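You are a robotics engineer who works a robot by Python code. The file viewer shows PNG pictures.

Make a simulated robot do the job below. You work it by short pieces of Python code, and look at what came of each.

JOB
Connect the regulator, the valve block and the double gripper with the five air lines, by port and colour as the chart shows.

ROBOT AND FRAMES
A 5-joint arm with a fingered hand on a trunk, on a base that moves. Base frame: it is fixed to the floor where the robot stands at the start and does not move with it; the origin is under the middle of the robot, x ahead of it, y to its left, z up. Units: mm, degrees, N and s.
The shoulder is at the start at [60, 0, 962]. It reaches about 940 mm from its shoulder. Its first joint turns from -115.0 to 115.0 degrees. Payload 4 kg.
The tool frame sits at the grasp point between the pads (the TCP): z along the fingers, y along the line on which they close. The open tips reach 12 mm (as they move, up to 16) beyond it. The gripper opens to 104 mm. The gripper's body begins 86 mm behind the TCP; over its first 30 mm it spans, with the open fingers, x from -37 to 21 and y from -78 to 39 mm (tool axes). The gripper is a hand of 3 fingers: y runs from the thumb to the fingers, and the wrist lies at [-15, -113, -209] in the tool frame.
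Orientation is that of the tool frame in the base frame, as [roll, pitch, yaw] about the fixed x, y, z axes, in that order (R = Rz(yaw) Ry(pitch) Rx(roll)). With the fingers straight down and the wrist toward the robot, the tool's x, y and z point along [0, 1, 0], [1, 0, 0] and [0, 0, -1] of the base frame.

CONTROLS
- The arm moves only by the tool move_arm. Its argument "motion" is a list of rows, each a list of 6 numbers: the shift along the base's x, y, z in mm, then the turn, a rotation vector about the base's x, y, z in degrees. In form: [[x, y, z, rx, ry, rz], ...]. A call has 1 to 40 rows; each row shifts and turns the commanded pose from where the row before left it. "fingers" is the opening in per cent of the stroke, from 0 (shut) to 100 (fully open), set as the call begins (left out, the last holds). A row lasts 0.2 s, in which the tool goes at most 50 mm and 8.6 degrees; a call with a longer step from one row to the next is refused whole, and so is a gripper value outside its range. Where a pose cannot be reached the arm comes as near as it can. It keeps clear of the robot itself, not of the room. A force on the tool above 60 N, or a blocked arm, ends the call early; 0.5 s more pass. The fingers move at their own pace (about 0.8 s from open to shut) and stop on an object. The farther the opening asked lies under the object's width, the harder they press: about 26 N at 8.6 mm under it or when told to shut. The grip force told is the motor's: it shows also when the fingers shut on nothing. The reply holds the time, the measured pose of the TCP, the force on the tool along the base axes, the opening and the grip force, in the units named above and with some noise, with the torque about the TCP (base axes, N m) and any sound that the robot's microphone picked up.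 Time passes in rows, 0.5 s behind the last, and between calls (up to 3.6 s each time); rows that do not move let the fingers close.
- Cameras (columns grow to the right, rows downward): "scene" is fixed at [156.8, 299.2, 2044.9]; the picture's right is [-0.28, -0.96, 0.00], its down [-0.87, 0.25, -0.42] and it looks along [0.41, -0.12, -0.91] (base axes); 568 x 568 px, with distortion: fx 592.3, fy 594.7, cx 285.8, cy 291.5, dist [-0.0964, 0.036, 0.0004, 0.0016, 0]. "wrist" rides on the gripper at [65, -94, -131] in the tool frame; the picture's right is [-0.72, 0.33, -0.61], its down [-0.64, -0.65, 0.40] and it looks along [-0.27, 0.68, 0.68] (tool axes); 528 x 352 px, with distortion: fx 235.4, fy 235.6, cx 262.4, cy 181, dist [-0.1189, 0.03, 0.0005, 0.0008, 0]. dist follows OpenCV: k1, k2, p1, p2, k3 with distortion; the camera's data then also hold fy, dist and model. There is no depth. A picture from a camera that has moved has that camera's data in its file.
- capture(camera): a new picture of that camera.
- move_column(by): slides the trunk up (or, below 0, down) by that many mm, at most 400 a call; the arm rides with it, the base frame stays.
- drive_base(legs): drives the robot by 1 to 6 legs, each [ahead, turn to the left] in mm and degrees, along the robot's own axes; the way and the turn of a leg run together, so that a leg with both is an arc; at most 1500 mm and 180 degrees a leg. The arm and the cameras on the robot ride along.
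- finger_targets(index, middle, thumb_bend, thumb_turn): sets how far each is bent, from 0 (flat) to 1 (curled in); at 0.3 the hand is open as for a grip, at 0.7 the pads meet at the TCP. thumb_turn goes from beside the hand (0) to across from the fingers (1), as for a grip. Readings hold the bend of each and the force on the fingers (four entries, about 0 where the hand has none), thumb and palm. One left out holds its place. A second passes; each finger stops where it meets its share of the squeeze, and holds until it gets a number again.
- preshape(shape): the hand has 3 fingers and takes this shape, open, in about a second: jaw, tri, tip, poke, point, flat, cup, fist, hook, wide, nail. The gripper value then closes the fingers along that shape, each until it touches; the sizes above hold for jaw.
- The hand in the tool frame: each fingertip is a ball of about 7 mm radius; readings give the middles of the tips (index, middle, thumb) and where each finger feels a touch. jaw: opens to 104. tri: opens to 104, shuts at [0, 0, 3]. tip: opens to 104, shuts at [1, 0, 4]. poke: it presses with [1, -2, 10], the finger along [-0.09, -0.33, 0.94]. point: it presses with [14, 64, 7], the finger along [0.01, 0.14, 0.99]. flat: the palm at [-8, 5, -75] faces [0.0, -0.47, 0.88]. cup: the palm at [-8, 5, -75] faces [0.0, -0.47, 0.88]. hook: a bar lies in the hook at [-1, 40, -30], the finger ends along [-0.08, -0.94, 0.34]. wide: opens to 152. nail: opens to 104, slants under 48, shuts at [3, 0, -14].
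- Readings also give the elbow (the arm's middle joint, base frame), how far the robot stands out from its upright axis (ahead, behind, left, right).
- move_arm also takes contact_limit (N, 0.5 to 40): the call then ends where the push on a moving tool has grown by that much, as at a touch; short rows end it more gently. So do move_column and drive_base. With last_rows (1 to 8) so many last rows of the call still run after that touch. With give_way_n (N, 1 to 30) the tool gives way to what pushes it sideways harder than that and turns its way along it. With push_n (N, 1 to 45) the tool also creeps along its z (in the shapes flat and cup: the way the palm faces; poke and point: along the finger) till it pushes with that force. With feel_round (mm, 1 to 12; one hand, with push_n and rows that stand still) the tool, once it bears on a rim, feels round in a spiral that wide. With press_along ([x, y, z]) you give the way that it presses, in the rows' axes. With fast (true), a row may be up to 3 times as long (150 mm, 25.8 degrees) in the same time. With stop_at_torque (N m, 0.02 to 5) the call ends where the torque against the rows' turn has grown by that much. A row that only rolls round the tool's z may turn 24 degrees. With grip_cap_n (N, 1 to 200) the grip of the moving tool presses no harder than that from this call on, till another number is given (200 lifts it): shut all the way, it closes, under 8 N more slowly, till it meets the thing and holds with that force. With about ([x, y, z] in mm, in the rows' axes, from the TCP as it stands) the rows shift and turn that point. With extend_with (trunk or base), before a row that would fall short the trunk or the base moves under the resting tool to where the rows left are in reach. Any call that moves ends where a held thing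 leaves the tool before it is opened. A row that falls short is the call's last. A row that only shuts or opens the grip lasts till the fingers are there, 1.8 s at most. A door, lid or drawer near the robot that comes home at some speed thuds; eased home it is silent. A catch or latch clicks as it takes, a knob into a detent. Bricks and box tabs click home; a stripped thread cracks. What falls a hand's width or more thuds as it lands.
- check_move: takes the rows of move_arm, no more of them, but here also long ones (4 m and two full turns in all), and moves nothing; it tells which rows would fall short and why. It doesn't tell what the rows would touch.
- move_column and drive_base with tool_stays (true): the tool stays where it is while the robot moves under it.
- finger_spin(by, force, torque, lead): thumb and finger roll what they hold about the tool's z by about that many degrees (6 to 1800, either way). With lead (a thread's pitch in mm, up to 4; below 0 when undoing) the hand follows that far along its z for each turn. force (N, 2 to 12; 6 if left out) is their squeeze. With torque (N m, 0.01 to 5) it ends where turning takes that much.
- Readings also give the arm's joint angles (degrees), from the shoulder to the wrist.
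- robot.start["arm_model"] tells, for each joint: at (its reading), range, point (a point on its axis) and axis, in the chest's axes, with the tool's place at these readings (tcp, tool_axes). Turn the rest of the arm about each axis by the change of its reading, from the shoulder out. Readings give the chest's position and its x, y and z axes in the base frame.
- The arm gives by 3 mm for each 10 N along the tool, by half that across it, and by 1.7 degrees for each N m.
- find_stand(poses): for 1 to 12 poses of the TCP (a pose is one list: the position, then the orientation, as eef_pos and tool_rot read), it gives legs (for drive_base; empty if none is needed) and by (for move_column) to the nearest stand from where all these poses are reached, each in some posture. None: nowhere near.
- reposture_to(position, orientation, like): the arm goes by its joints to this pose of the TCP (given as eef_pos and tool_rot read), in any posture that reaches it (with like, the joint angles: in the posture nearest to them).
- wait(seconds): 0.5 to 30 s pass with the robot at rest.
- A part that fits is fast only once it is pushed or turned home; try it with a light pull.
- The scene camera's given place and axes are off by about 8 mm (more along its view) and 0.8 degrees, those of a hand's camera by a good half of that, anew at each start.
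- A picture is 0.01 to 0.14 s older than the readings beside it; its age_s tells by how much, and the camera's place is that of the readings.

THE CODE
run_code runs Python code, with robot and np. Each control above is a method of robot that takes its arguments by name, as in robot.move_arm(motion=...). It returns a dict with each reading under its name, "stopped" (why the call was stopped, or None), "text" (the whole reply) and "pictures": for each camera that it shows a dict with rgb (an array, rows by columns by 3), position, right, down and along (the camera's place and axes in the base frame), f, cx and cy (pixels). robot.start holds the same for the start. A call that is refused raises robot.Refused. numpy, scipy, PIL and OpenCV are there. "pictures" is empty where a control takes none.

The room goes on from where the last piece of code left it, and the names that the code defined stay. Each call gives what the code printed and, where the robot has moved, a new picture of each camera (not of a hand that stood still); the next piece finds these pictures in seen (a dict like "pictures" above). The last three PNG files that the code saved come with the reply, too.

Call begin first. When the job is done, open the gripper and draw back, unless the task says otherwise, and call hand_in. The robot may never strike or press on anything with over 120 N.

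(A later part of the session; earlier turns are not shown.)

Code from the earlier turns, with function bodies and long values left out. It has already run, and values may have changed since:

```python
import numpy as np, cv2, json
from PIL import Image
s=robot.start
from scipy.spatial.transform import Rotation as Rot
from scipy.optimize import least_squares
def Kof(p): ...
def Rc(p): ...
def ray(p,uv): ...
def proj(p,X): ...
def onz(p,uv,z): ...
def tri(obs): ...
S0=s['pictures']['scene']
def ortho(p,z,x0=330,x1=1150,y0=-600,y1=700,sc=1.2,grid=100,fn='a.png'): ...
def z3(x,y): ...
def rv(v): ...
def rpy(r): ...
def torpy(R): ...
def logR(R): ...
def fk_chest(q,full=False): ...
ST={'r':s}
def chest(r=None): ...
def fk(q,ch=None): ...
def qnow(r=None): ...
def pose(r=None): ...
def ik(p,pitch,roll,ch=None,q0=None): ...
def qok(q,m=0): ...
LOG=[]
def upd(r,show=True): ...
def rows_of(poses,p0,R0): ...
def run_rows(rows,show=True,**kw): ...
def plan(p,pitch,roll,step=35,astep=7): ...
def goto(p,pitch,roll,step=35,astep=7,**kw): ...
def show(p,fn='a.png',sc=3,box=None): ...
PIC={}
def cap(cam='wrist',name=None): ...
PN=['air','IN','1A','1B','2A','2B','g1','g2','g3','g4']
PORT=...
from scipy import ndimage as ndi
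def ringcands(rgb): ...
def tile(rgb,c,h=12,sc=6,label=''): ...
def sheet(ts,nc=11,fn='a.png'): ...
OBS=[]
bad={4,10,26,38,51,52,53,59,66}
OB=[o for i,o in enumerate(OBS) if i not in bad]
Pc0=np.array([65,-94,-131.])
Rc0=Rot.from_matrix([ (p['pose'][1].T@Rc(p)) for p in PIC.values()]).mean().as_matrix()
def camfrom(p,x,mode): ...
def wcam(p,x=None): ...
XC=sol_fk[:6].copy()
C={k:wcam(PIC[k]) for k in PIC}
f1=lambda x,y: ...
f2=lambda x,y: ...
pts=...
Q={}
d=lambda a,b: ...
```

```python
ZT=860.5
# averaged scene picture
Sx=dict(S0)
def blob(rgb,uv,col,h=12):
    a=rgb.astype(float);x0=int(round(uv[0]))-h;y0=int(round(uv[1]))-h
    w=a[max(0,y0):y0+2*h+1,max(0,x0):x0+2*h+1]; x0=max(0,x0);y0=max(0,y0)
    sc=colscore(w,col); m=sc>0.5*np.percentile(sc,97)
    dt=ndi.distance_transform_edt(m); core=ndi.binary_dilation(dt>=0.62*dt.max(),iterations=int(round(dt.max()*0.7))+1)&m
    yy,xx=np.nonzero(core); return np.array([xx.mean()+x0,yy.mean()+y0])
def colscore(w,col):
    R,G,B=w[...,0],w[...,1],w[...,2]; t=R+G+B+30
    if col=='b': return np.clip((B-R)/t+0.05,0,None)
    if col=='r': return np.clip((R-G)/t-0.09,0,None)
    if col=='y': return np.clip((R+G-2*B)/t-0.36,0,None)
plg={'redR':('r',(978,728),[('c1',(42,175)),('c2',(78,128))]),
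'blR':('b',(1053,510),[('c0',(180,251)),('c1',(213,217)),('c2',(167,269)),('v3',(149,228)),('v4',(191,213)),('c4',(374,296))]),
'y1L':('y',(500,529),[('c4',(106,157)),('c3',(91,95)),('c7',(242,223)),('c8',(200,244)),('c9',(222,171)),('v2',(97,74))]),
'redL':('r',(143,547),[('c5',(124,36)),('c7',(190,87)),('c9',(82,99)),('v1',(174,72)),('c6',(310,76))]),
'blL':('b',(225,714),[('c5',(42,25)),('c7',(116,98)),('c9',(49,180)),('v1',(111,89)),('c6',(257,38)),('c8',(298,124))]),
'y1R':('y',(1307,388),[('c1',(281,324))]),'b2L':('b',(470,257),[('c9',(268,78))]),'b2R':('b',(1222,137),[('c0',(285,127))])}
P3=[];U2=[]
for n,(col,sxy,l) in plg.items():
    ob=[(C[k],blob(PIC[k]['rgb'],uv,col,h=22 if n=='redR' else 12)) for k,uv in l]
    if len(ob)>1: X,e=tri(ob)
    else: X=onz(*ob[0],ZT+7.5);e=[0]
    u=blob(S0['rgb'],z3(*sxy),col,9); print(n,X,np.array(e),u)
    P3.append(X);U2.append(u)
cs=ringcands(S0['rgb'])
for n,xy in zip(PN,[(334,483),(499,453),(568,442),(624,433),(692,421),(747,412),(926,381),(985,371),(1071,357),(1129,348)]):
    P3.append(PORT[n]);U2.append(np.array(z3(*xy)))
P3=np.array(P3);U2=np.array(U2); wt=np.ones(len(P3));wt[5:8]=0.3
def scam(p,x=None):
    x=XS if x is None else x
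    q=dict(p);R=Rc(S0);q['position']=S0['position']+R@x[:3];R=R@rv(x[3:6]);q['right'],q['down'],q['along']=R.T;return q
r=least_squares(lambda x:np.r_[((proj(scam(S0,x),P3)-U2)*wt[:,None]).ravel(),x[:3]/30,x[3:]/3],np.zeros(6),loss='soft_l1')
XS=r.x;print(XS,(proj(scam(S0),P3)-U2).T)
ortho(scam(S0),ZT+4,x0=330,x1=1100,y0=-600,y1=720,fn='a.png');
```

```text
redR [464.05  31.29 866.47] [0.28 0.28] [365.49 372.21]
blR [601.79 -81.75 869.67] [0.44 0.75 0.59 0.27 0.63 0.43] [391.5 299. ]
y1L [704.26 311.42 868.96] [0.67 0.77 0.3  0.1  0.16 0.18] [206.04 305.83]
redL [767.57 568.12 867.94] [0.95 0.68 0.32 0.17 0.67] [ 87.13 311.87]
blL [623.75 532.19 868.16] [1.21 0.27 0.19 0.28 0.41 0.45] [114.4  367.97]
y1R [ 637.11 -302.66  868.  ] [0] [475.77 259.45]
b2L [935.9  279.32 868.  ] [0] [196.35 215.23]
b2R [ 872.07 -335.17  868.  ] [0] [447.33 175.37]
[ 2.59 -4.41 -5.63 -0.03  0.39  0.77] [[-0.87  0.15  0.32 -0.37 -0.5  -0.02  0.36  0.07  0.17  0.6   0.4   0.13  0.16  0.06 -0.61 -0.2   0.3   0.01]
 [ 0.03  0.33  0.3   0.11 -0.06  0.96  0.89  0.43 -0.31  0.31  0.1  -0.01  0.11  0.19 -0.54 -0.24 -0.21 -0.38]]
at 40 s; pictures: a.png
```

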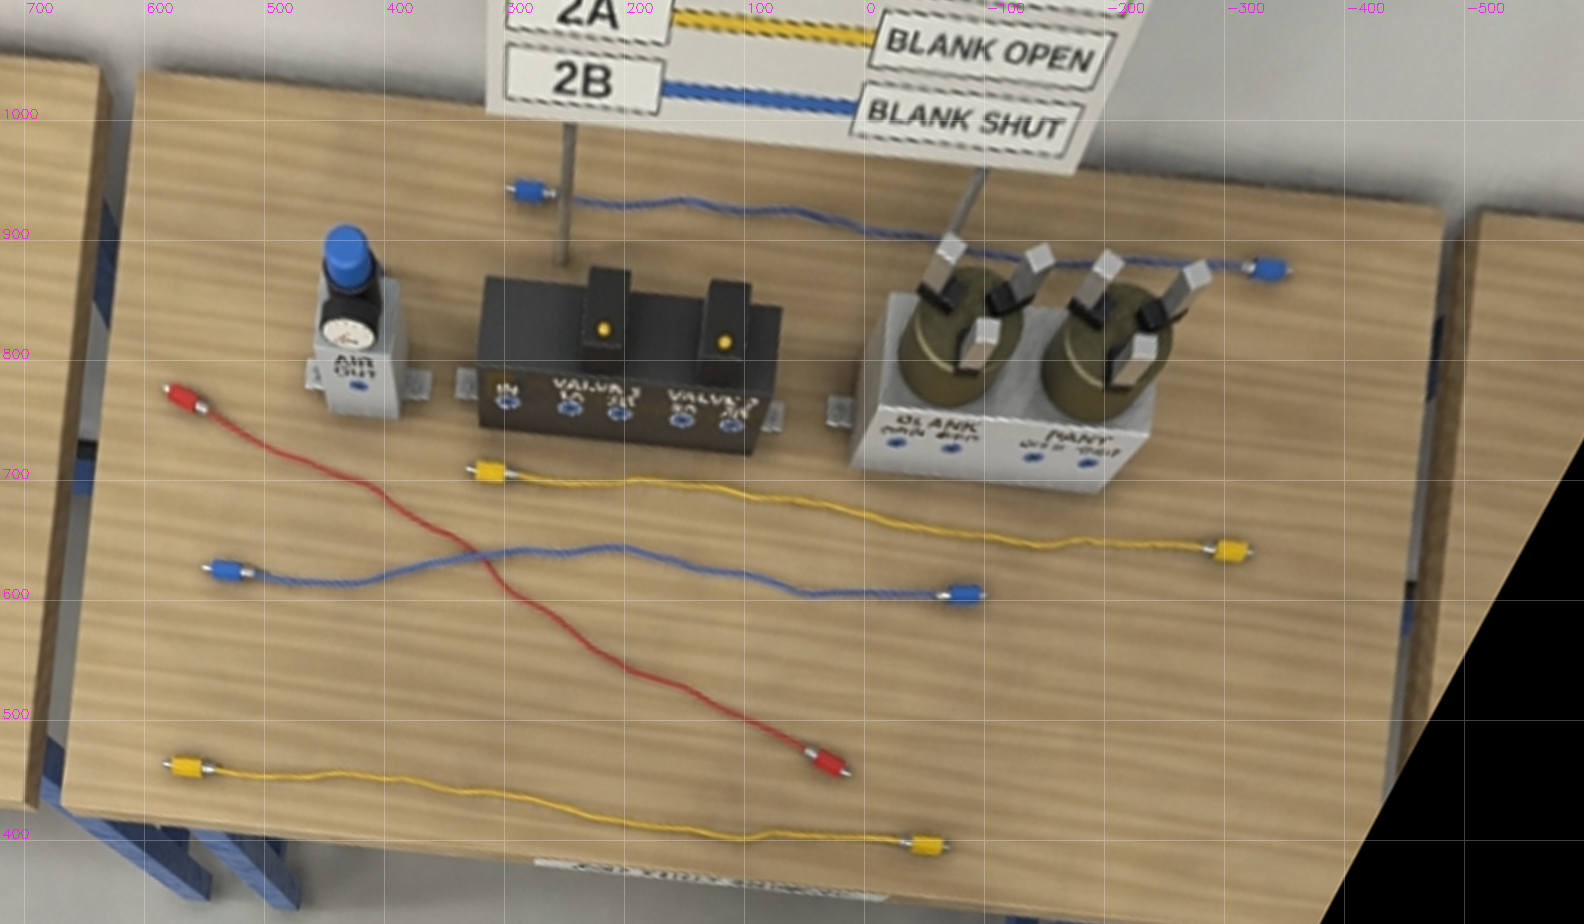

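```python
ims=[]
Z=[[0,0,0,0,0,0]]
for sh in ('tip','nail','tri'):
    r=upd(robot.preshape(shape=sh),False); print(sh,r['fingertips'],r['bend'])
    for g in (50,35,25,14,0):
        r=upd(robot.move_arm(motion=Z,fingers=g),False); print(sh,g,r['opening'],r['fingertips'],r['bend'])
        if g in(35,14): ims.append(cap()['rgb'])
Image.fromarray(np.vstack([np.hstack(ims[i*2:i*2+2]) for i in range(3)])).resize((1584,1584)).save('a.png')
r=upd(robot.preshape(shape='tip'),False);r=upd(robot.move_arm(motion=Z,fingers=35),False)
```

```text
tip [[0.0, 58.1, 2.1], [-9.2, -3.6, -46.0], [-0.4, -59.5, 2.2]] [0.31, 0.92, 0.3, 0.97]
tip 50 51.4 [[0.4, 32.5, 3.8], [-8.8, -4.0, -47.4], [-1.6, -33.9, 3.2]] [0.5, 0.93, 0.5, 1.0]
tip 35 34.3 [[-0.4, 24.6, 3.9], [-8.8, -4.0, -47.4], [0.0, -26.8, 3.0]] [0.56, 0.93, 0.58, 1.0]
tip 25 27.2 [[1.1, 18.0, 2.5], [-9.0, -4.1, -48.8], [-0.9, -19.1, 3.5]] [0.62, 0.93, 0.6, 1.0]
tip 14 13.2 [[0.8, 12.4, 4.1], [-9.3, -4.3, -46.5], [-0.1, -13.9, 2.7]] [0.65, 0.93, 0.65, 1.0]
tip 0 0.0 [[2.7, 3.2, 3.6], [-8.7, -4.3, -48.3], [0.3, -6.0, 2.5]] [0.7, 0.94, 0.7, 1.0]
nail [[0.0, 50.7, 5.5], [-9.0, -2.0, -46.9], [-0.9, -54.2, 2.6]] [0.34, 0.93, 0.33, 0.98]
nail 50 41.2 [[0.9, 25.7, -10.5], [-9.5, -2.8, -50.3], [-0.2, -27.6, -11.1]] [0.64, 0.95, 0.38, 1.0]
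nail 35 36.7 [[1.0, 25.2, -14.2], [-9.1, -3.6, -46.7], [1.1, -27.0, -15.1]] [0.68, 0.93, 0.45, 1.0]
nail 25 24.9 [[2.9, 18.6, -13.7], [-9.2, -3.9, -47.7], [2.0, -21.0, -14.8]] [0.72, 0.94, 0.5, 1.0]
nail 14 14.9 [[2.8, 13.9, -14.3], [-9.4, -3.6, -47.3], [2.8, -15.2, -15.9]] [0.73, 0.93, 0.5, 1.0]
nail 0 0.0 [[5.4, 2.2, -15.5], [-9.2, -3.8, -51.2], [3.0, -7.5, -15.8]] [0.77, 0.96, 1.0, 1.0]
tri [[8.2, 52.1, 4.3], [-10.5, 54.2, 5.3], [0.3, -54.5, 2.6]] [0.34, 0.34, 0.34, 0.98]
tri 50 51.8 [[8.9, 32.9, 3.8], [-9.4, 33.6, 4.3], [-0.4, -33.7, 3.0]] [0.5, 0.5, 0.5, 1.0]
tri 35 36.5 [[9.2, 24.3, 4.7], [-8.2, 25.3, 4.2], [-0.3, -25.5, 3.2]] [0.56, 0.56, 0.56, 1.0]
tri 25 25.4 [[8.6, 19.8, 3.9], [-9.0, 20.1, 4.1], [-0.4, -20.9, 2.2]] [0.6, 0.6, 0.6, 1.0]
tri 14 15.0 [[8.2, 11.4, 2.9], [-9.3, 9.6, 1.7], [1.0, -7.1, 0.2]] [0.68, 0.69, 0.65, 1.0]
tri 0 0.0 [[9.2, 3.1, 2.8], [-11.6, -0.2, 2.0], [0.1, -0.2, 0.8]] [0.71, 0.72, 0.7, 1.0]
at 64 s; pictures: scene, wrist, a.png
```

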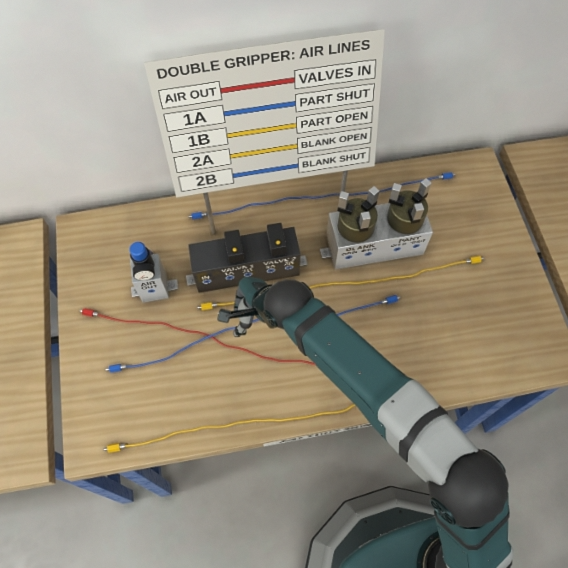

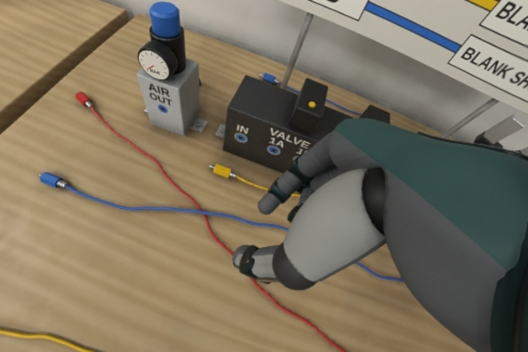

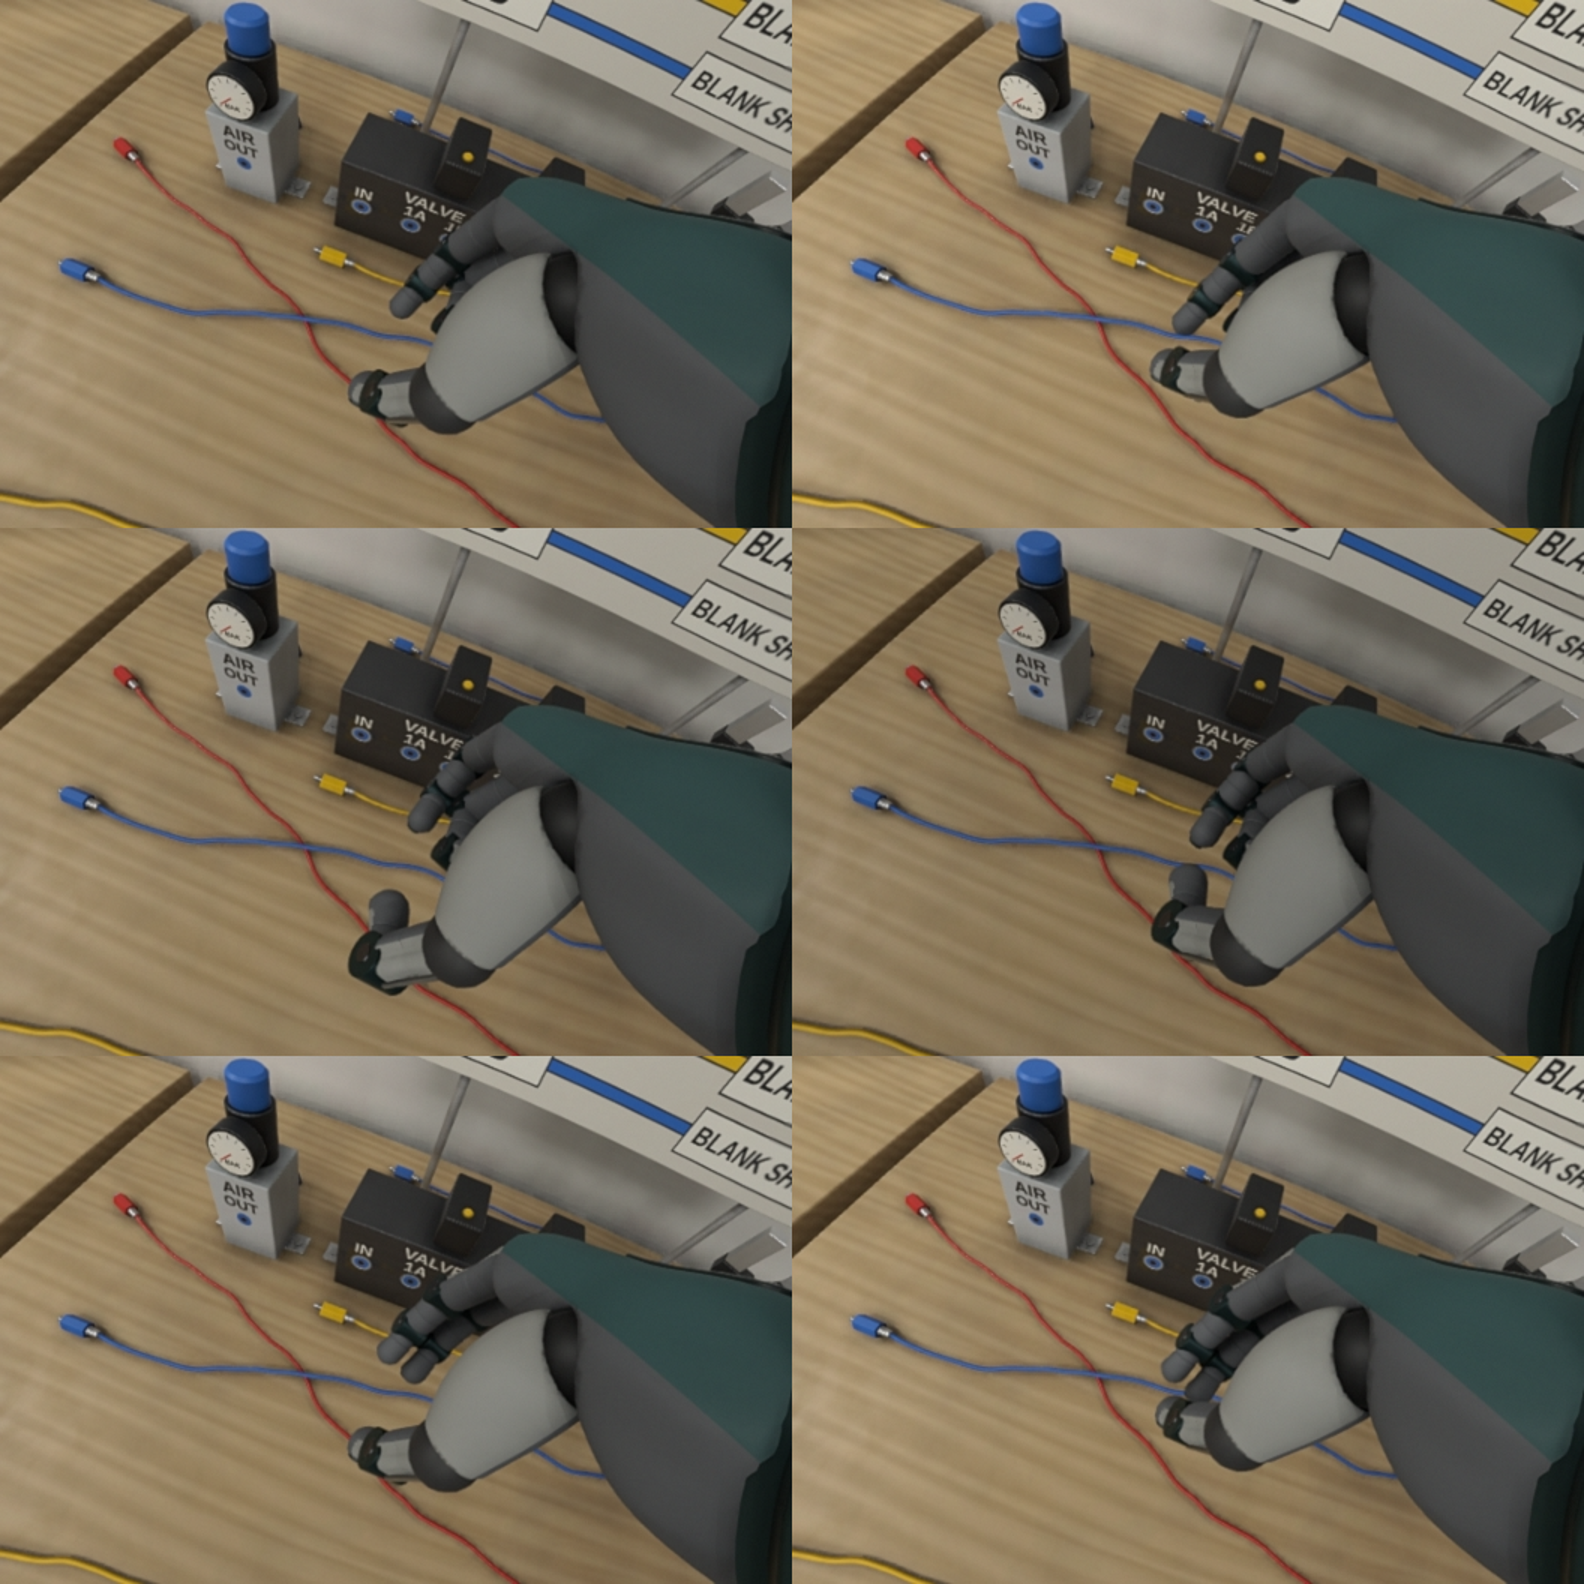

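```python
SC=scam(S0)
for n,xy in dict(legFR=(1230,928),legBR=(1340,905)).items(): print(n,onz(SC,z3(*xy),0))
for uv in [(128,501),(168,495)]: print('legL',onz(SC,uv,0))
for n,l in dict(chartBR=[(SC,(375,166)),(C['v3'],(278,28)),(C['v4'],(319,18))],chartBL=[(SC,(176,197)),(C['c3'],(209,22)),(C['c5'],(307,90))],chartTR=[(SC,(384,30)),(C['c3'],(499,68))],
  jaw=[(SC,z3(1133,235)),(C['c0'],(268,57))],jawR=[(SC,z3(1156,158)),(C['c0'],(283,49))],knob=[(SC,z3(293,357)),(C['c9'],(164,9)),(C['c7'],(313,90))],gauge=[(SC,z3(312,436)),(C['c9'],(152,64)),(C['c7'],(275,110))],led=[(SC,z3(584,358)),(C['c9'],(311,104)),(C['c4'],(190,75))]).items(): 
    X,e=tri(l);print(n,X,np.array(e))
PP=np.array([PORT[n] for n in PN]);print(np.polyfit(PP[:,1],PP[:,0],1),np.degrees(np.arctan(np.polyfit(PP[:,1],PP[:,0],1)[0])))
print(np.degrees(np.arctan(np.polyfit(PP[1:6,1],PP[1:6,0],1)[0])),np.degrees(np.arctan(np.polyfit(PP[6:,1],PP[6:,0],1)[0])))
show(seen['scene'],'a.png',4,(250,390,568,568))
```

```text
legFR [ 374.73 -363.22    0.  ]
legBR [ 360.26 -497.22    0.  ]
legL [494.13 744.17   0.  ]
legL [475.85 610.51   0.  ]
chartBR [ 837.05 -106.58 1037.06] [0.44 0.86 0.97]
chartBL [ 898.92  299.47 1016.39] [13.26  5.36 18.39]
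chartTR [ 919.27 -116.42 1320.96] [1.17 1.17]
jaw [ 700.05 -143.46 1061.3 ] [1.42 1.42]
jawR [ 755.26 -184.4  1057.36] [1.51 1.51]
knob [ 792.58  411.99 1028.61] [1.13 2.63 2.25]
gauge [757.07 416.54 981.04] [0.4  2.62 2.61]
led [752.45 225.43 995.6 ] [0.25 0.73 0.56]
[  0.1  712.17] 5.861470286402264
6.161980270015373 6.785282237203788
at 64 s; pictures: a.png
```

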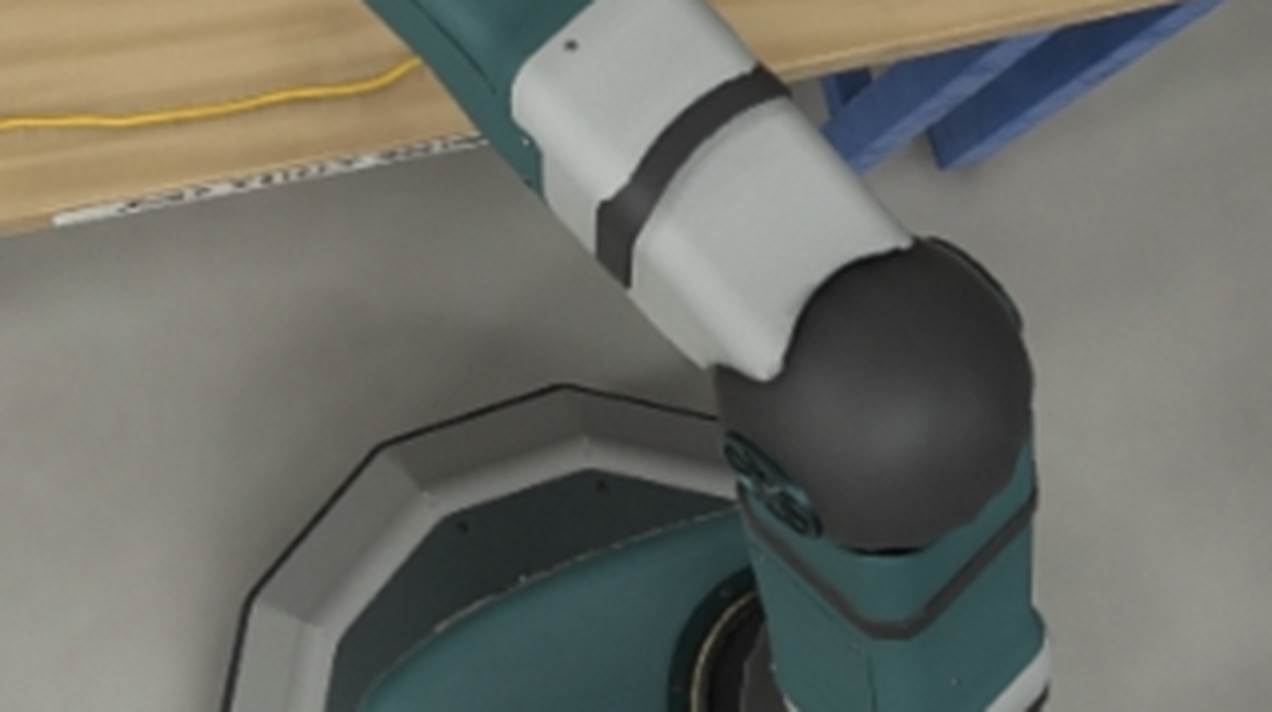

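```python
r=upd(robot.drive_base(legs=[[-70,0]])); print(r['robot x, y, heading'],r['chest position'])
r=goto([400,150,960],128,25)
p=cap(); show(p,'a.png')
```

```text
t 64.9 pos [517.6, 258.7, 1020.4] rot [-165.4, -20.7, 71.9] F [-0.1, -0.5, 0.1] open 33.5 0.0 q [-22.7  15.8  87.7  46.4  44.8] stop: None
[-70.2, 0.2, 0.0] [-71.3, -1.9, 963.1]
t 66.8 pos [399.6, 151.5, 958.8] rot [167.6, -19.3, 90.8] F [0.5, -0.1, 0.0] open 33.5 0.1 q [-16.6 -13.5 139.2   2.1  24.8] stop: None
at 67 s; pictures: scene, wrist, a.png
```

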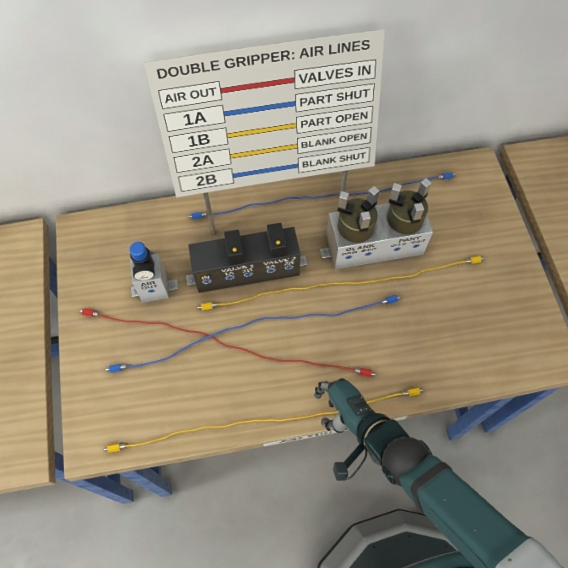

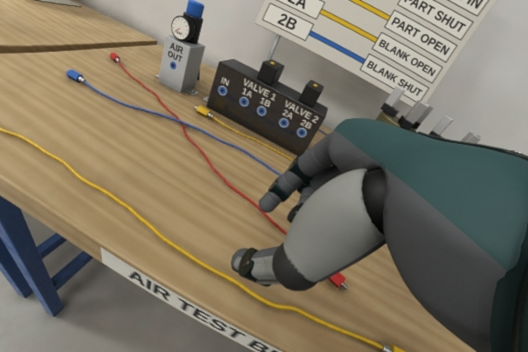

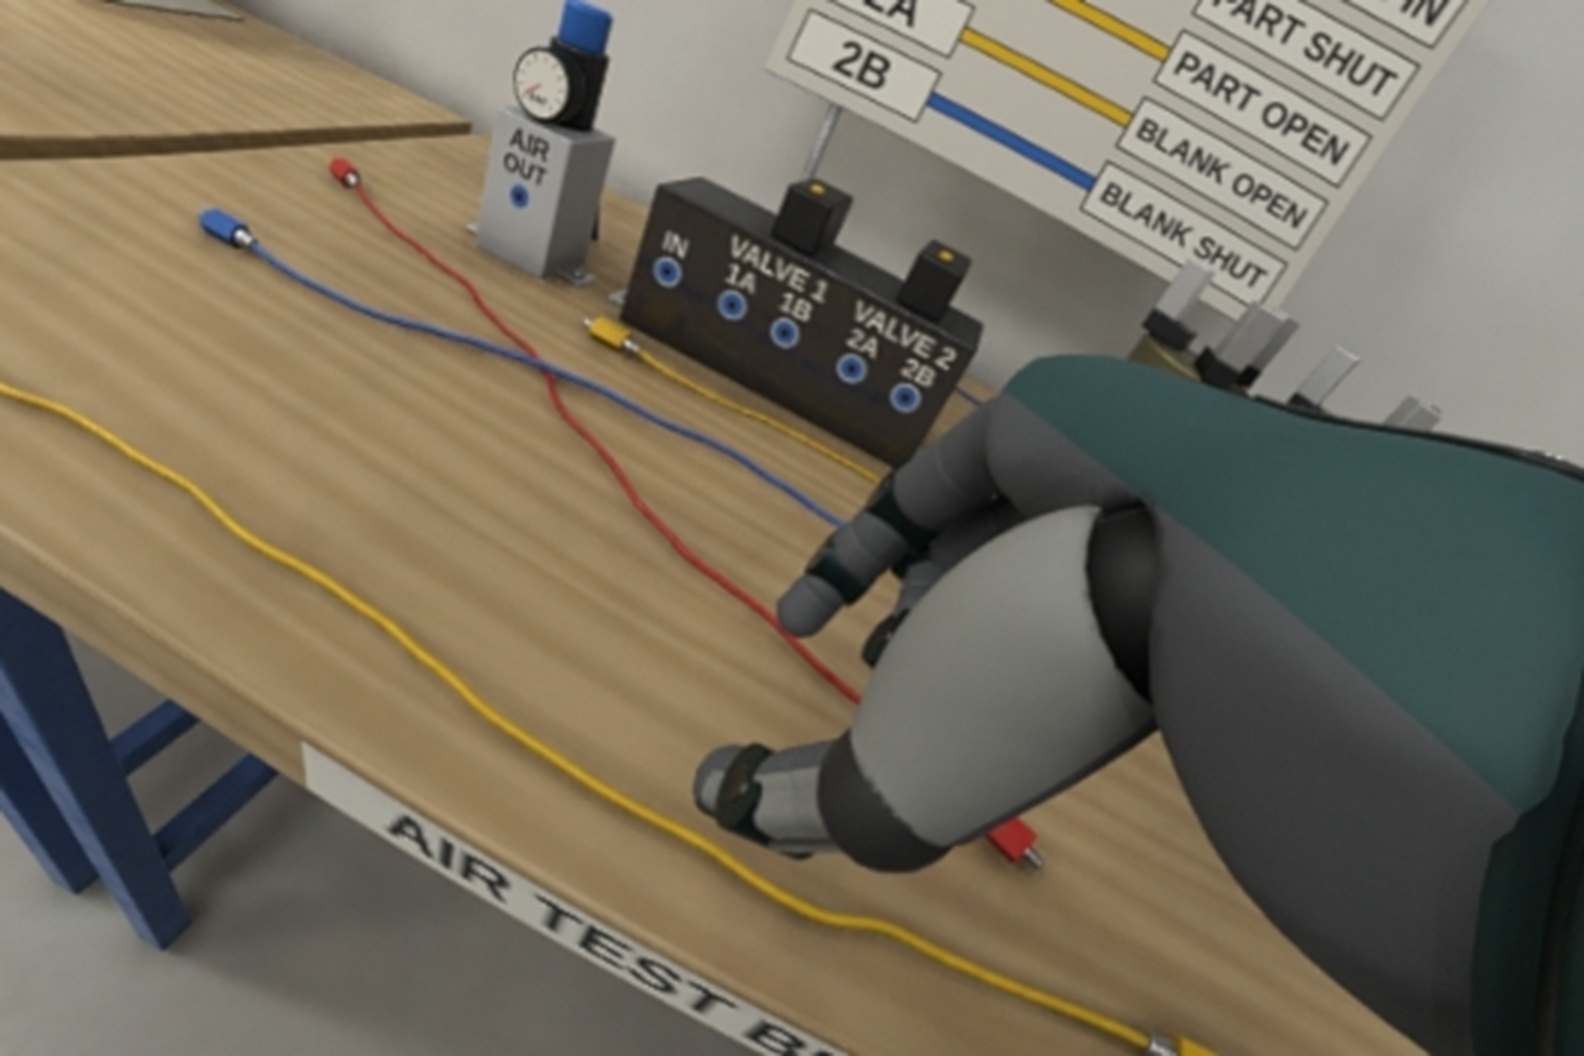

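```python
def portobs(p,tol=8,names=None):
    c=wcam(p);cs=ringcands(p['rgb']);o=[]
    for n in names or PN:
        if (PORT[n]-c['position'])@c['along']<30 or not cs: continue
        uv=proj(c,PORT[n])[0]; d=[np.linalg.norm(k[0]-uv) for k in cs]; j=np.argmin(d)
        if d[j]<tol:o.append((n,cs[j][0],cs[j][0]-uv))
    return o
for o in portobs(p):print(o)
PIC['d0']=p
r=upd(robot.move_column(by=200)); 
r=goto([430,60,1200],143,0)
r=upd(robot.drive_base(legs=[[0,-90],[175,0],[0,85],[125,0]])); print(r['text'])
```

```text
('air', array([172.75,  64.95]), array([ 1.03, -0.54]))
('IN', array([222.04,  90.12]), array([ 1.08, -0.13]))
('1A', array([243.47, 101.26]), array([ 1.13, -0.16]))
('1B', array([261.14, 110.57]), array([ 1.16, -0.1 ]))
('2A', array([283.42, 122.39]), array([ 1.36, -0.23]))
('2B', array([301.25, 132.09]), array([ 1.23, -0.12]))
t 69.8 pos [398.7, 152.7, 1159.4] rot [167.7, -19.4, 90.6] F [0.1, -1.0, 0.0] open 33.5 0.1 q [-16.6 -13.5 139.    2.5  24.8] stop: None
t 71.9 pos [430.5, 59.6, 1200.0] rot [-179.9, -0.2, 95.4] F [0.5, -0.6, -0.3] open 33.5 0.1 q [ -5.7  -8.5 119.6  31.9   0.4] stop: None
t 82.0 pos [552.3, -162.9, 1199.1] rot [-179.9, -0.1, 91.2] F [0.3, -0.8, -0.5] open 33.5 0.0 q [ -5.6  -8.4 119.5  31.9   0.1] stop: None
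clock: 82.0
eef_pos: [552.3, -162.9, 1199.1]
tool_rot: [-179.9, -0.1, 91.2]
contact_force: [0.3, -0.8, -0.5]
ft_torque: [0.02, -0.01, 0.02]
opening: 33.5
gripper_force: 0.0
shape: tip
bend: [0.56, 0.93, 0.56, 1.0]
finger forces: [0.1, 0.1, 0.1, 0.0, 0.0, 0.0]
fingertips: [[0.3, 24.4, 4.1], [-8.8, -4.2, -47.4], [-0.4, -25.8, 3.4]]
joint angles: [-5.6, -8.4, 0.0, 119.5, 0.0, 31.9, 0.1]
elbow: [93.4, -190.4, 1500.5]
trunk travel left (down, up): [-674.0, 316.0]
robot x, y, heading: [44.7, -184.4, -4.4]
stands out: [550.0, 286.0, 326.0, 326.0]
chest position: [47.8, -183.8, 1160.9]
chest axes: [[0.9972, -0.0744, -0.0008], [0.0744, 0.9972, -0.0001], [0.0008, 0.0, 1.0]]
at 82 s; pictures: scene, wrist
```

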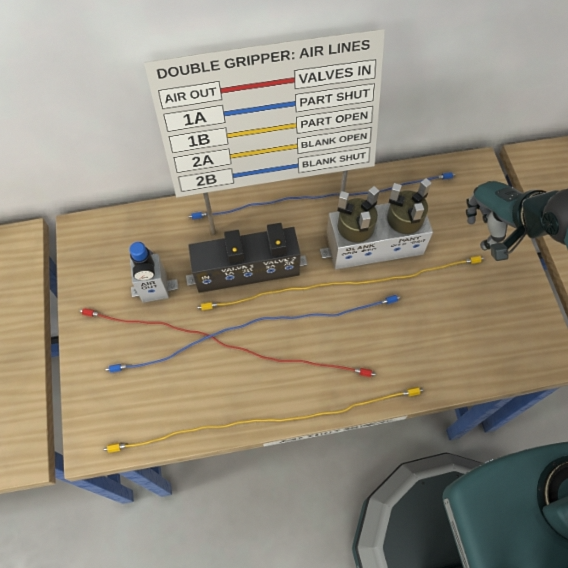

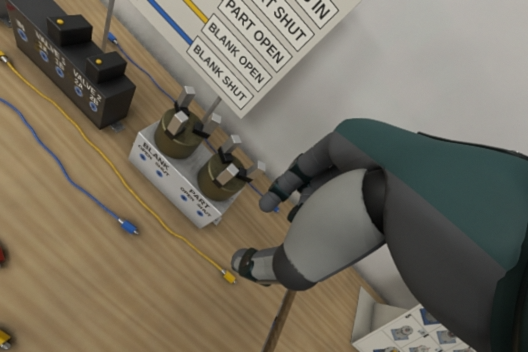

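```python
OFF={0:np.zeros(4),1:np.zeros(4)}; ST['stand']=1
def upd(r,show=True):
    r['stand']=ST['stand']; ST['r']=r; LOG.append({k:v for k,v in r.items() if k!='pictures'})
    if show:
        p,R=fk(qnow(r)); print('t',r['clock'],'p',p,'F',r['contact_force'],'open',r['opening'],r['gripper_force'],'q',qnow(r),'stop:',r['stopped'])
    return r
def chest(r=None):
    r=r or ST['r']; M=np.array(r['chest axes']).T; u,_,v=np.linalg.svd(M); o=OFF[r.get('stand',0)]
    return np.array(r['chest position'])+o[:3],rv([0,0,o[3]])@u@v
def settle(n=3):
    rs=[upd(robot.wait(seconds=0.5),False) for i in range(n)]
    r=dict(rs[-1])
    for k in ('joint angles','chest position','chest axes','eef_pos','contact_force','ft_torque','fingertips','opening'): r[k]=np.mean([x[k] for x in rs],0).tolist()
    ST['r']=r; return r
def tcp(r=None): return fk(qnow(r),chest(r))
def plan(p,pitch,roll,step=35,astep=7):
    qa=qnow(); pa,Ra=fk(qa)
    p=np.array(p,float); pi0=qa[1]+qa[2]+qa[3]
    qb,e=ik(p,pitch,roll)
    assert e<1 and qok(qb),('unreachable',qb,e)
    n=max(1,int(np.ceil(max(np.linalg.norm(p-pa)/step,(abs(pitch-pi0)+abs(roll-qa[4])+abs(qb[0]-qa[0]))/astep))))
    while True:
        poses=[];q=qa
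        for t in np.linspace(0,1,n+1)[1:]:
            q,e=ik(pa+(p-pa)*t,pi0+(pitch-pi0)*t,qa[4]+(roll-qa[4])*t,q0=q); assert e<1 and qok(q,-0.5),('path',t,q,e)
            poses.append(fk(q))
        rows=rows_of(poses,pa,Ra)
        if np.linalg.norm(np.array(rows)[:,3:],axis=1).max()<8.4: return rows
        n+=2
settle()
ims=[]
for i,(p_,pi_,ro_) in enumerate([([600,-170,980],135,10),([590,-120,950],130,-10),([600,-60,980],140,45),([620,-230,990],150,-30),([790,-340,960],138,0)]):
    if i==4: goto([640,-330,1000],143,0)
    r=goto(p_,pi_,ro_); settle()
    ims.append(cap('wrist','e%d'%i)['rgb']); print([(o[0],o[2]) for o in portobs(PIC['e%d'%i])])
ims+= [np.zeros_like(ims[0])]
Image.fromarray(np.vstack([np.hstack(ims[i*3:i*3+3]) for i in range(2)])).save('a.png')
```

```text
t 85.4 p [ 597.7  -170.18  978.52] F [-0.4, 0.9, -0.6] open 33.5 0.1 q [ -4.   20.3 132.5 -17.6   9.9] stop: None
[('2B', array([ 0.28, -0.23])), ('g1', array([-1.31, -0.06])), ('g2', array([-0.83, -0.08])), ('g3', array([-0.41,  0.17])), ('g4', array([-0.09,  0.13]))]
t 88.3 p [ 591.8  -120.28  951.78] F [0.2, -0.1, -0.7] open 33.5 0.1 q [-11.3  25.1 135.1 -30.3 -10.1] stop: None
[('2B', array([ 0.38, -0.12])), ('g1', array([ 0.23, -0.99])), ('g2', array([-0.16, -0.54])), ('g3', array([-2.57, -3.02])), ('g4', array([-0.75, -1.16]))]
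t 92.2 p [599.89 -59.97 978.68] F [0.8, -1.0, -0.1] open 33.5 0.1 q [-14.9  22.4 128.7 -11.1  45.1] stop: None
[('1B', array([0.72, 0.36])), ('2A', array([0.74, 0.3 ])), ('2B', array([1.05, 0.3 ])), ('g1', array([0.66, 1.74])), ('g2', array([0.7 , 1.68]))]
t 97.1 p [ 618.41 -229.68  990.25] F [0.3, -0.6, 0.1] open 33.5 0.1 q [ -0.2  23.4 115.9  10.7 -29.7] stop: None
[('g2', array([-1.08, -1.48])), ('g3', array([-0.77, -1.05])), ('g4', array([-0.74, -1.28]))]
t 100.3 p [ 640.89 -328.06  998.41] F [0.6, -0.2, 0.5] open 33.5 0.1 q [ 11.9  25.3 113.8   4.2   0. ] stop: None
t 101.9 p [ 790.05 -339.5   961.86] F [0.2, 0.2, 0.2] open 33.5 0.1 q [ 9.4 47.5 83.1  7.5  0. ] stop: None
[]
at 103 s; pictures: scene, wrist, a.png
```

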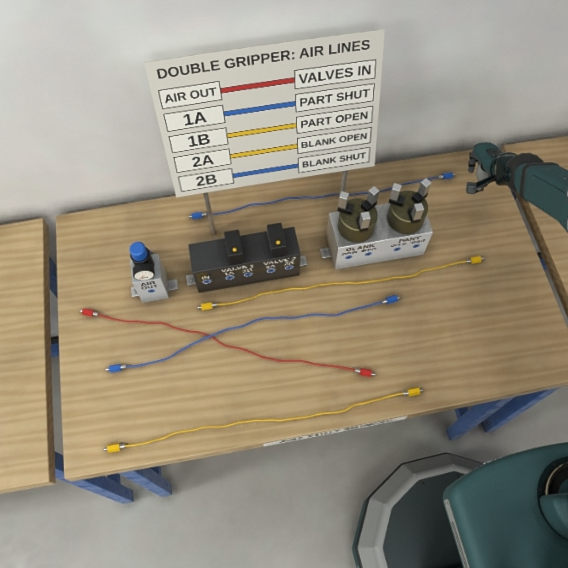

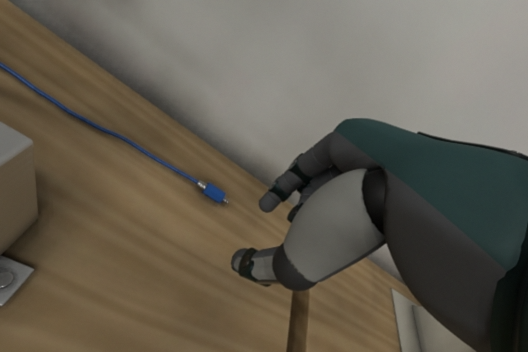

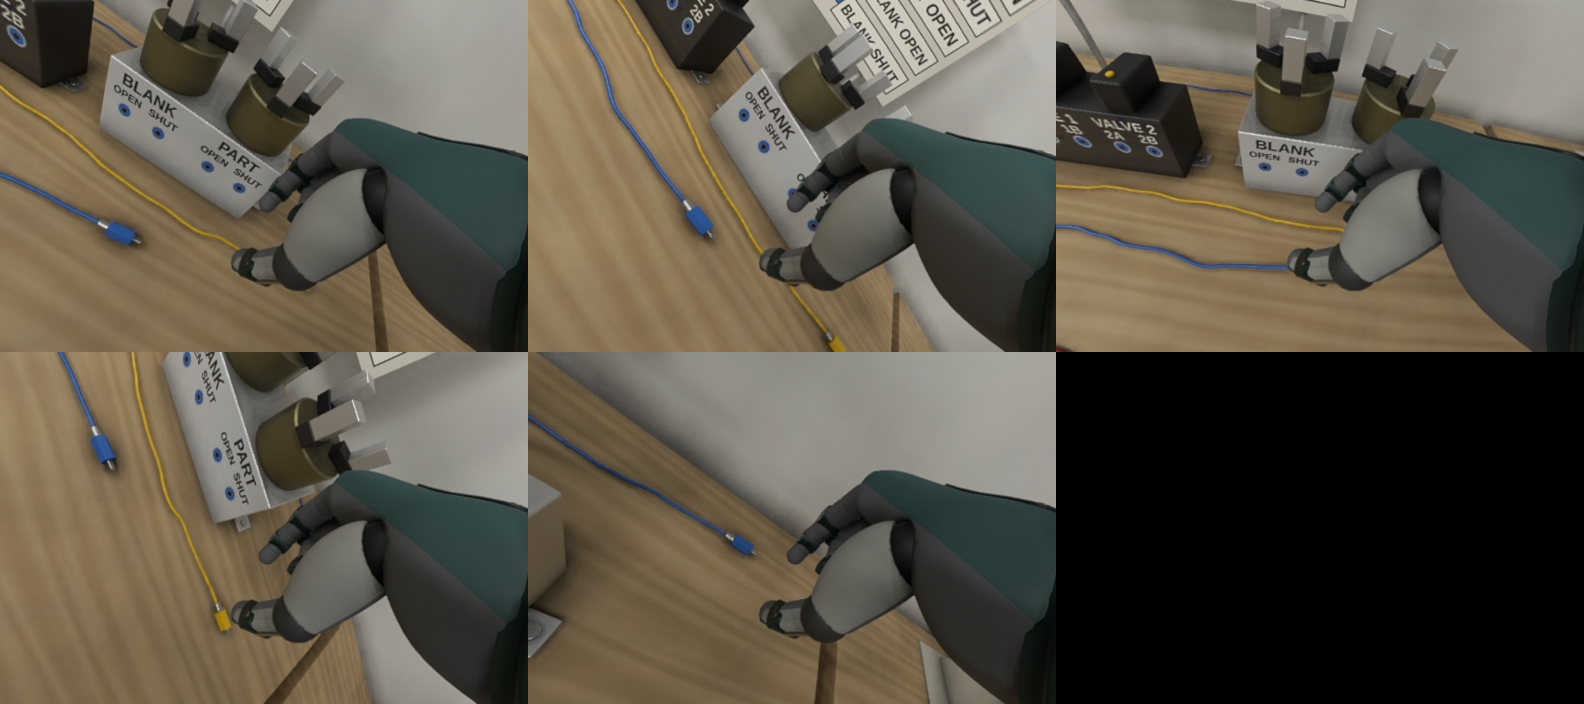

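```python
ALLOBS=list(OB)
for k in ['e0','e1','e2','e3']:
    for n,c,d in portobs(PIC[k]):
        if (k,n) in[('e1','g3'),('e1','g4')]: continue
        ALLOBS.append((k,n,c))
def bundle(obs,verbose=True):
    global XC,NRM
    keys=sorted({k for k,_,_ in obs}); stands=sorted({PIC[k]['r'].get('stand',0) for k in keys}-{0})
    # ports: along-face coordinate each, depth and height per block, common angle
    ang0=-6.0; e=lambda a:(np.array([np.cos(np.radians(a)),np.sin(np.radians(a)),0]),np.array([-np.sin(np.radians(a)),np.cos(np.radians(a)),0]))
    n0,t0=e(ang0); blk=[0,1,1,1,1,1,2,2,2,2]
    x0=np.r_[XC,ang0,[PORT[n]@t0 for n in PN],[PORT[n]@n0 for n in('air','1B','g2')],[PORT[n][2] for n in('air','1B','g2')],np.concatenate([OFF[s_] for s_ in stands]),np.zeros(6*len(keys))]
    def unpack(x):
        n_,t_=e(x[6]);P={n:x[7+i]*t_+x[17+blk[i]]*n_+[0,0,x[20+blk[i]]] for i,n in enumerate(PN)}
        for j,s_ in enumerate(stands): OFF[s_]=x[23+4*j:27+4*j]
        return P,x[23+4*len(stands):].reshape(-1,6)
    byk={k:[(n,c) for kk,n,c in obs if kk==k] for k in keys}
    def res(x):
        P,dn=unpack(x);o=[]
        for j,k in enumerate(keys):
            c=camfrom(PIC[k],x[:6]+dn[j],'fk'); o.append(((proj(c,[P[n] for n,_ in byk[k]])-np.array([c_ for _,c_ in byk[k]]))/0.15).ravel())
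        return np.concatenate(o+[(dn/[.4,.4,.4,.06,.06,.06]).ravel(),x[:3]/5,x[3:6]/0.6]+[OFF[s_]/[4,4,2,0.3] for s_ in stands])
    r=least_squares(res,x0,loss='soft_l1',x_scale='jac'); P,dn=unpack(r.x); PORT.update(P); XC=r.x[:6].copy(); NRM=e(r.x[6])[0]
    cov=np.linalg.inv(r.jac.T@r.jac); sd=np.sqrt(np.diag(cov))
    if verbose: print('rms',np.sqrt((r.fun[:2*len(obs)]**2).mean())*.15,'XC',XC,sd[:6],'ang',r.x[6],'\nt',r.x[7:17],'\nn,z',r.x[17:23],sd[17:23],'\nOFF',OFF)
bundle(ALLOBS)
PL={'L':24.,'R':8.2}
def frame(d):
    d=d/np.linalg.norm(d); a=np.cross([0,0,1.],d); 
    if np.linalg.norm(a)<1e-3:a=np.array([0,1.,0])
    a/=np.linalg.norm(a); return d,a,np.cross(d,a)
def bodyverts(X,d,roll=0,L=None,R=None,n=6):
    L=L or PL['L'];R=R or PL['R'];d,a,b=frame(d);t=np.radians(roll)+np.arange(n)*2*np.pi/n
    ring=R*(np.outer(np.cos(t),a)+np.outer(np.sin(t),b)); return np.vstack([X+d*L/2+ring,X-d*L/2+ring])
def sdist(poly,pts):
    h=poly[cv2.convexHull(poly.astype(np.float32),returnPoints=False)[:,0]]
    e=np.roll(h,-1,0)-h; ln=np.linalg.norm(e,axis=1); k=ln>1e-6; h=h[k];nn=np.stack([e[k,1],-e[k,0]],1)/ln[k,None]
    if ((h.mean(0)-h[0])@nn[0])>0: nn=-nn
    return np.einsum('pej,ej->pe',pts[:,None]-h[None],nn).max(1)
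def chroma(w,col):
    R,G,B=w[...,0],w[...,1],w[...,2]; t=R+G+B+15
    return {'b':(B-R)/t,'r':(R-G)/t,'y':(R+G-2*B)/t}[col]
THR={'b':0.08,'r':0.27,'y':0.58}
def contour(rgb,uv,col,h,up=4):
    M=np.array([[up,0,-(uv[0]-h)*up],[0,up,-(uv[1]-h)*up]],float)
    w=cv2.warpAffine(rgb,M,(2*h*up,2*h*up),flags=cv2.INTER_CUBIC).astype(float)
    m=ndi.gaussian_filter(chroma(w,col),up*0.3)>THR[col]
    m=ndi.binary_fill_holes(m); dt=ndi.distance_transform_edt(m)
    yy,xx=np.mgrid[:m.shape[0],:m.shape[1]]; j=np.unravel_index(np.argmax(dt-0.08*np.hypot(xx-h*up,yy-h*up)-1e3*(~m)),m.shape)
    lab,_=ndi.label(m); m=lab==lab[j]
    c=max(cv2.findContours(m.astype(np.uint8),cv2.RETR_EXTERNAL,cv2.CHAIN_APPROX_NONE)[0],key=len)[:,0].astype(float)
    return c[::2]/up+np.array(uv)-h
def hd(psi,el=0): return np.array([np.cos(np.radians(psi))*np.cos(np.radians(el)),np.sin(np.radians(psi))*np.cos(np.radians(el)),np.sin(np.radians(el))])
STEM=11.
def overlay(c,X,d,roll=0,pts=None,h=30,sc=8,label='',extra=None):
    uv=proj(c,X)[0]; M=np.array([[sc,0,-(uv[0]-h)*sc],[0,sc,-(uv[1]-h)*sc]],float)
    t=cv2.warpAffine(c['rgb'],M,(2*h*sc,2*h*sc),flags=cv2.INTER_CUBIC); T=lambda u:((np.array(u)-uv+h)*sc).round().astype(np.int32)
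    cv2.polylines(t,[cv2.convexHull(T(proj(c,bodyverts(X,d,roll))))],True,(0,255,0),1)
    cv2.polylines(t,[cv2.convexHull(T(proj(c,np.vstack([bodyverts(X+d*(PL['L']/2+STEM/2-1),d,0,STEM-2,3.,12),X+d*(PL['L']/2+STEM)]))))],True,(0,255,255),1)
    cv2.polylines(t,[cv2.convexHull(T(proj(c,bodyverts(X-d*(PL['L']/2+5),d,0,10,4.,12))))],True,(255,255,255),1)
    if pts is not None:
        for u in T(pts): cv2.circle(t,tuple(int(v) for v in u),1,(255,0,255),-1)
    if extra is not None:
        for E,rad in extra:
            u=T(proj(c,E))[0]; cv2.circle(t,tuple(int(v) for v in u),int(rad*c['f']/np.linalg.norm(E-c['position'])*sc),(255,128,0),1)
    cv2.putText(t,label,(2,14),0,0.5,(0,255,0),1); return t
ks=['c0','c1','c2','v3','v4','e0','e1','e3']; X0=np.array([601.8,-81.8,868]); cams=[wcam(PIC[k]) for k in ks]
cons=[contour(c['rgb'],proj(c,X0)[0],'b',25) for c in cams]
for n in(6,8):
  r=least_squares(lambda x:np.concatenate([sdist(proj(c,bodyverts(x[:3],hd(x[3]),x[6],x[4],x[5],n)),cn) for c,cn in zip(cams,cons)]),np.r_[X0,-90,24,8,0 if n==6 else 22],loss='cauchy',f_scale=0.5);print(n,r.x,r.cost)
  if n==6:x=r.x
sheet([overlay(c,x[:3],hd(x[3]),x[6],cn,24,8,k) for c,cn,k in zip(cams,cons,ks)],4)
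```

```text
rms 0.06346417889566164 XC [ 1.23  0.32  5.22 -0.3  -0.7   0.54] [0.49 0.47 0.81 0.07 0.07 0.05] ang -6.172132136050386 
t [495.14 374.78 324.98 284.77 234.76 194.75  61.82  17.64 -48.45 -92.25] 
n,z [706.44 706.18 706.42 909.01 909.44 909.58] [1.01 0.87 0.88 1.   0.92 0.95] 
OFF {0: array([0., 0., 0., 0.]), 1: array([ 1.26, -0.24, -0.5 ,  0.07])}
6 [602.48 -81.77 867.61 -89.84  23.53   7.83   2.81] 72.53341925423837
8 [602.28 -81.75 867.94 -89.9   23.53   7.28  26.46] 71.05897617722658
at 103 s; pictures: a.png
```

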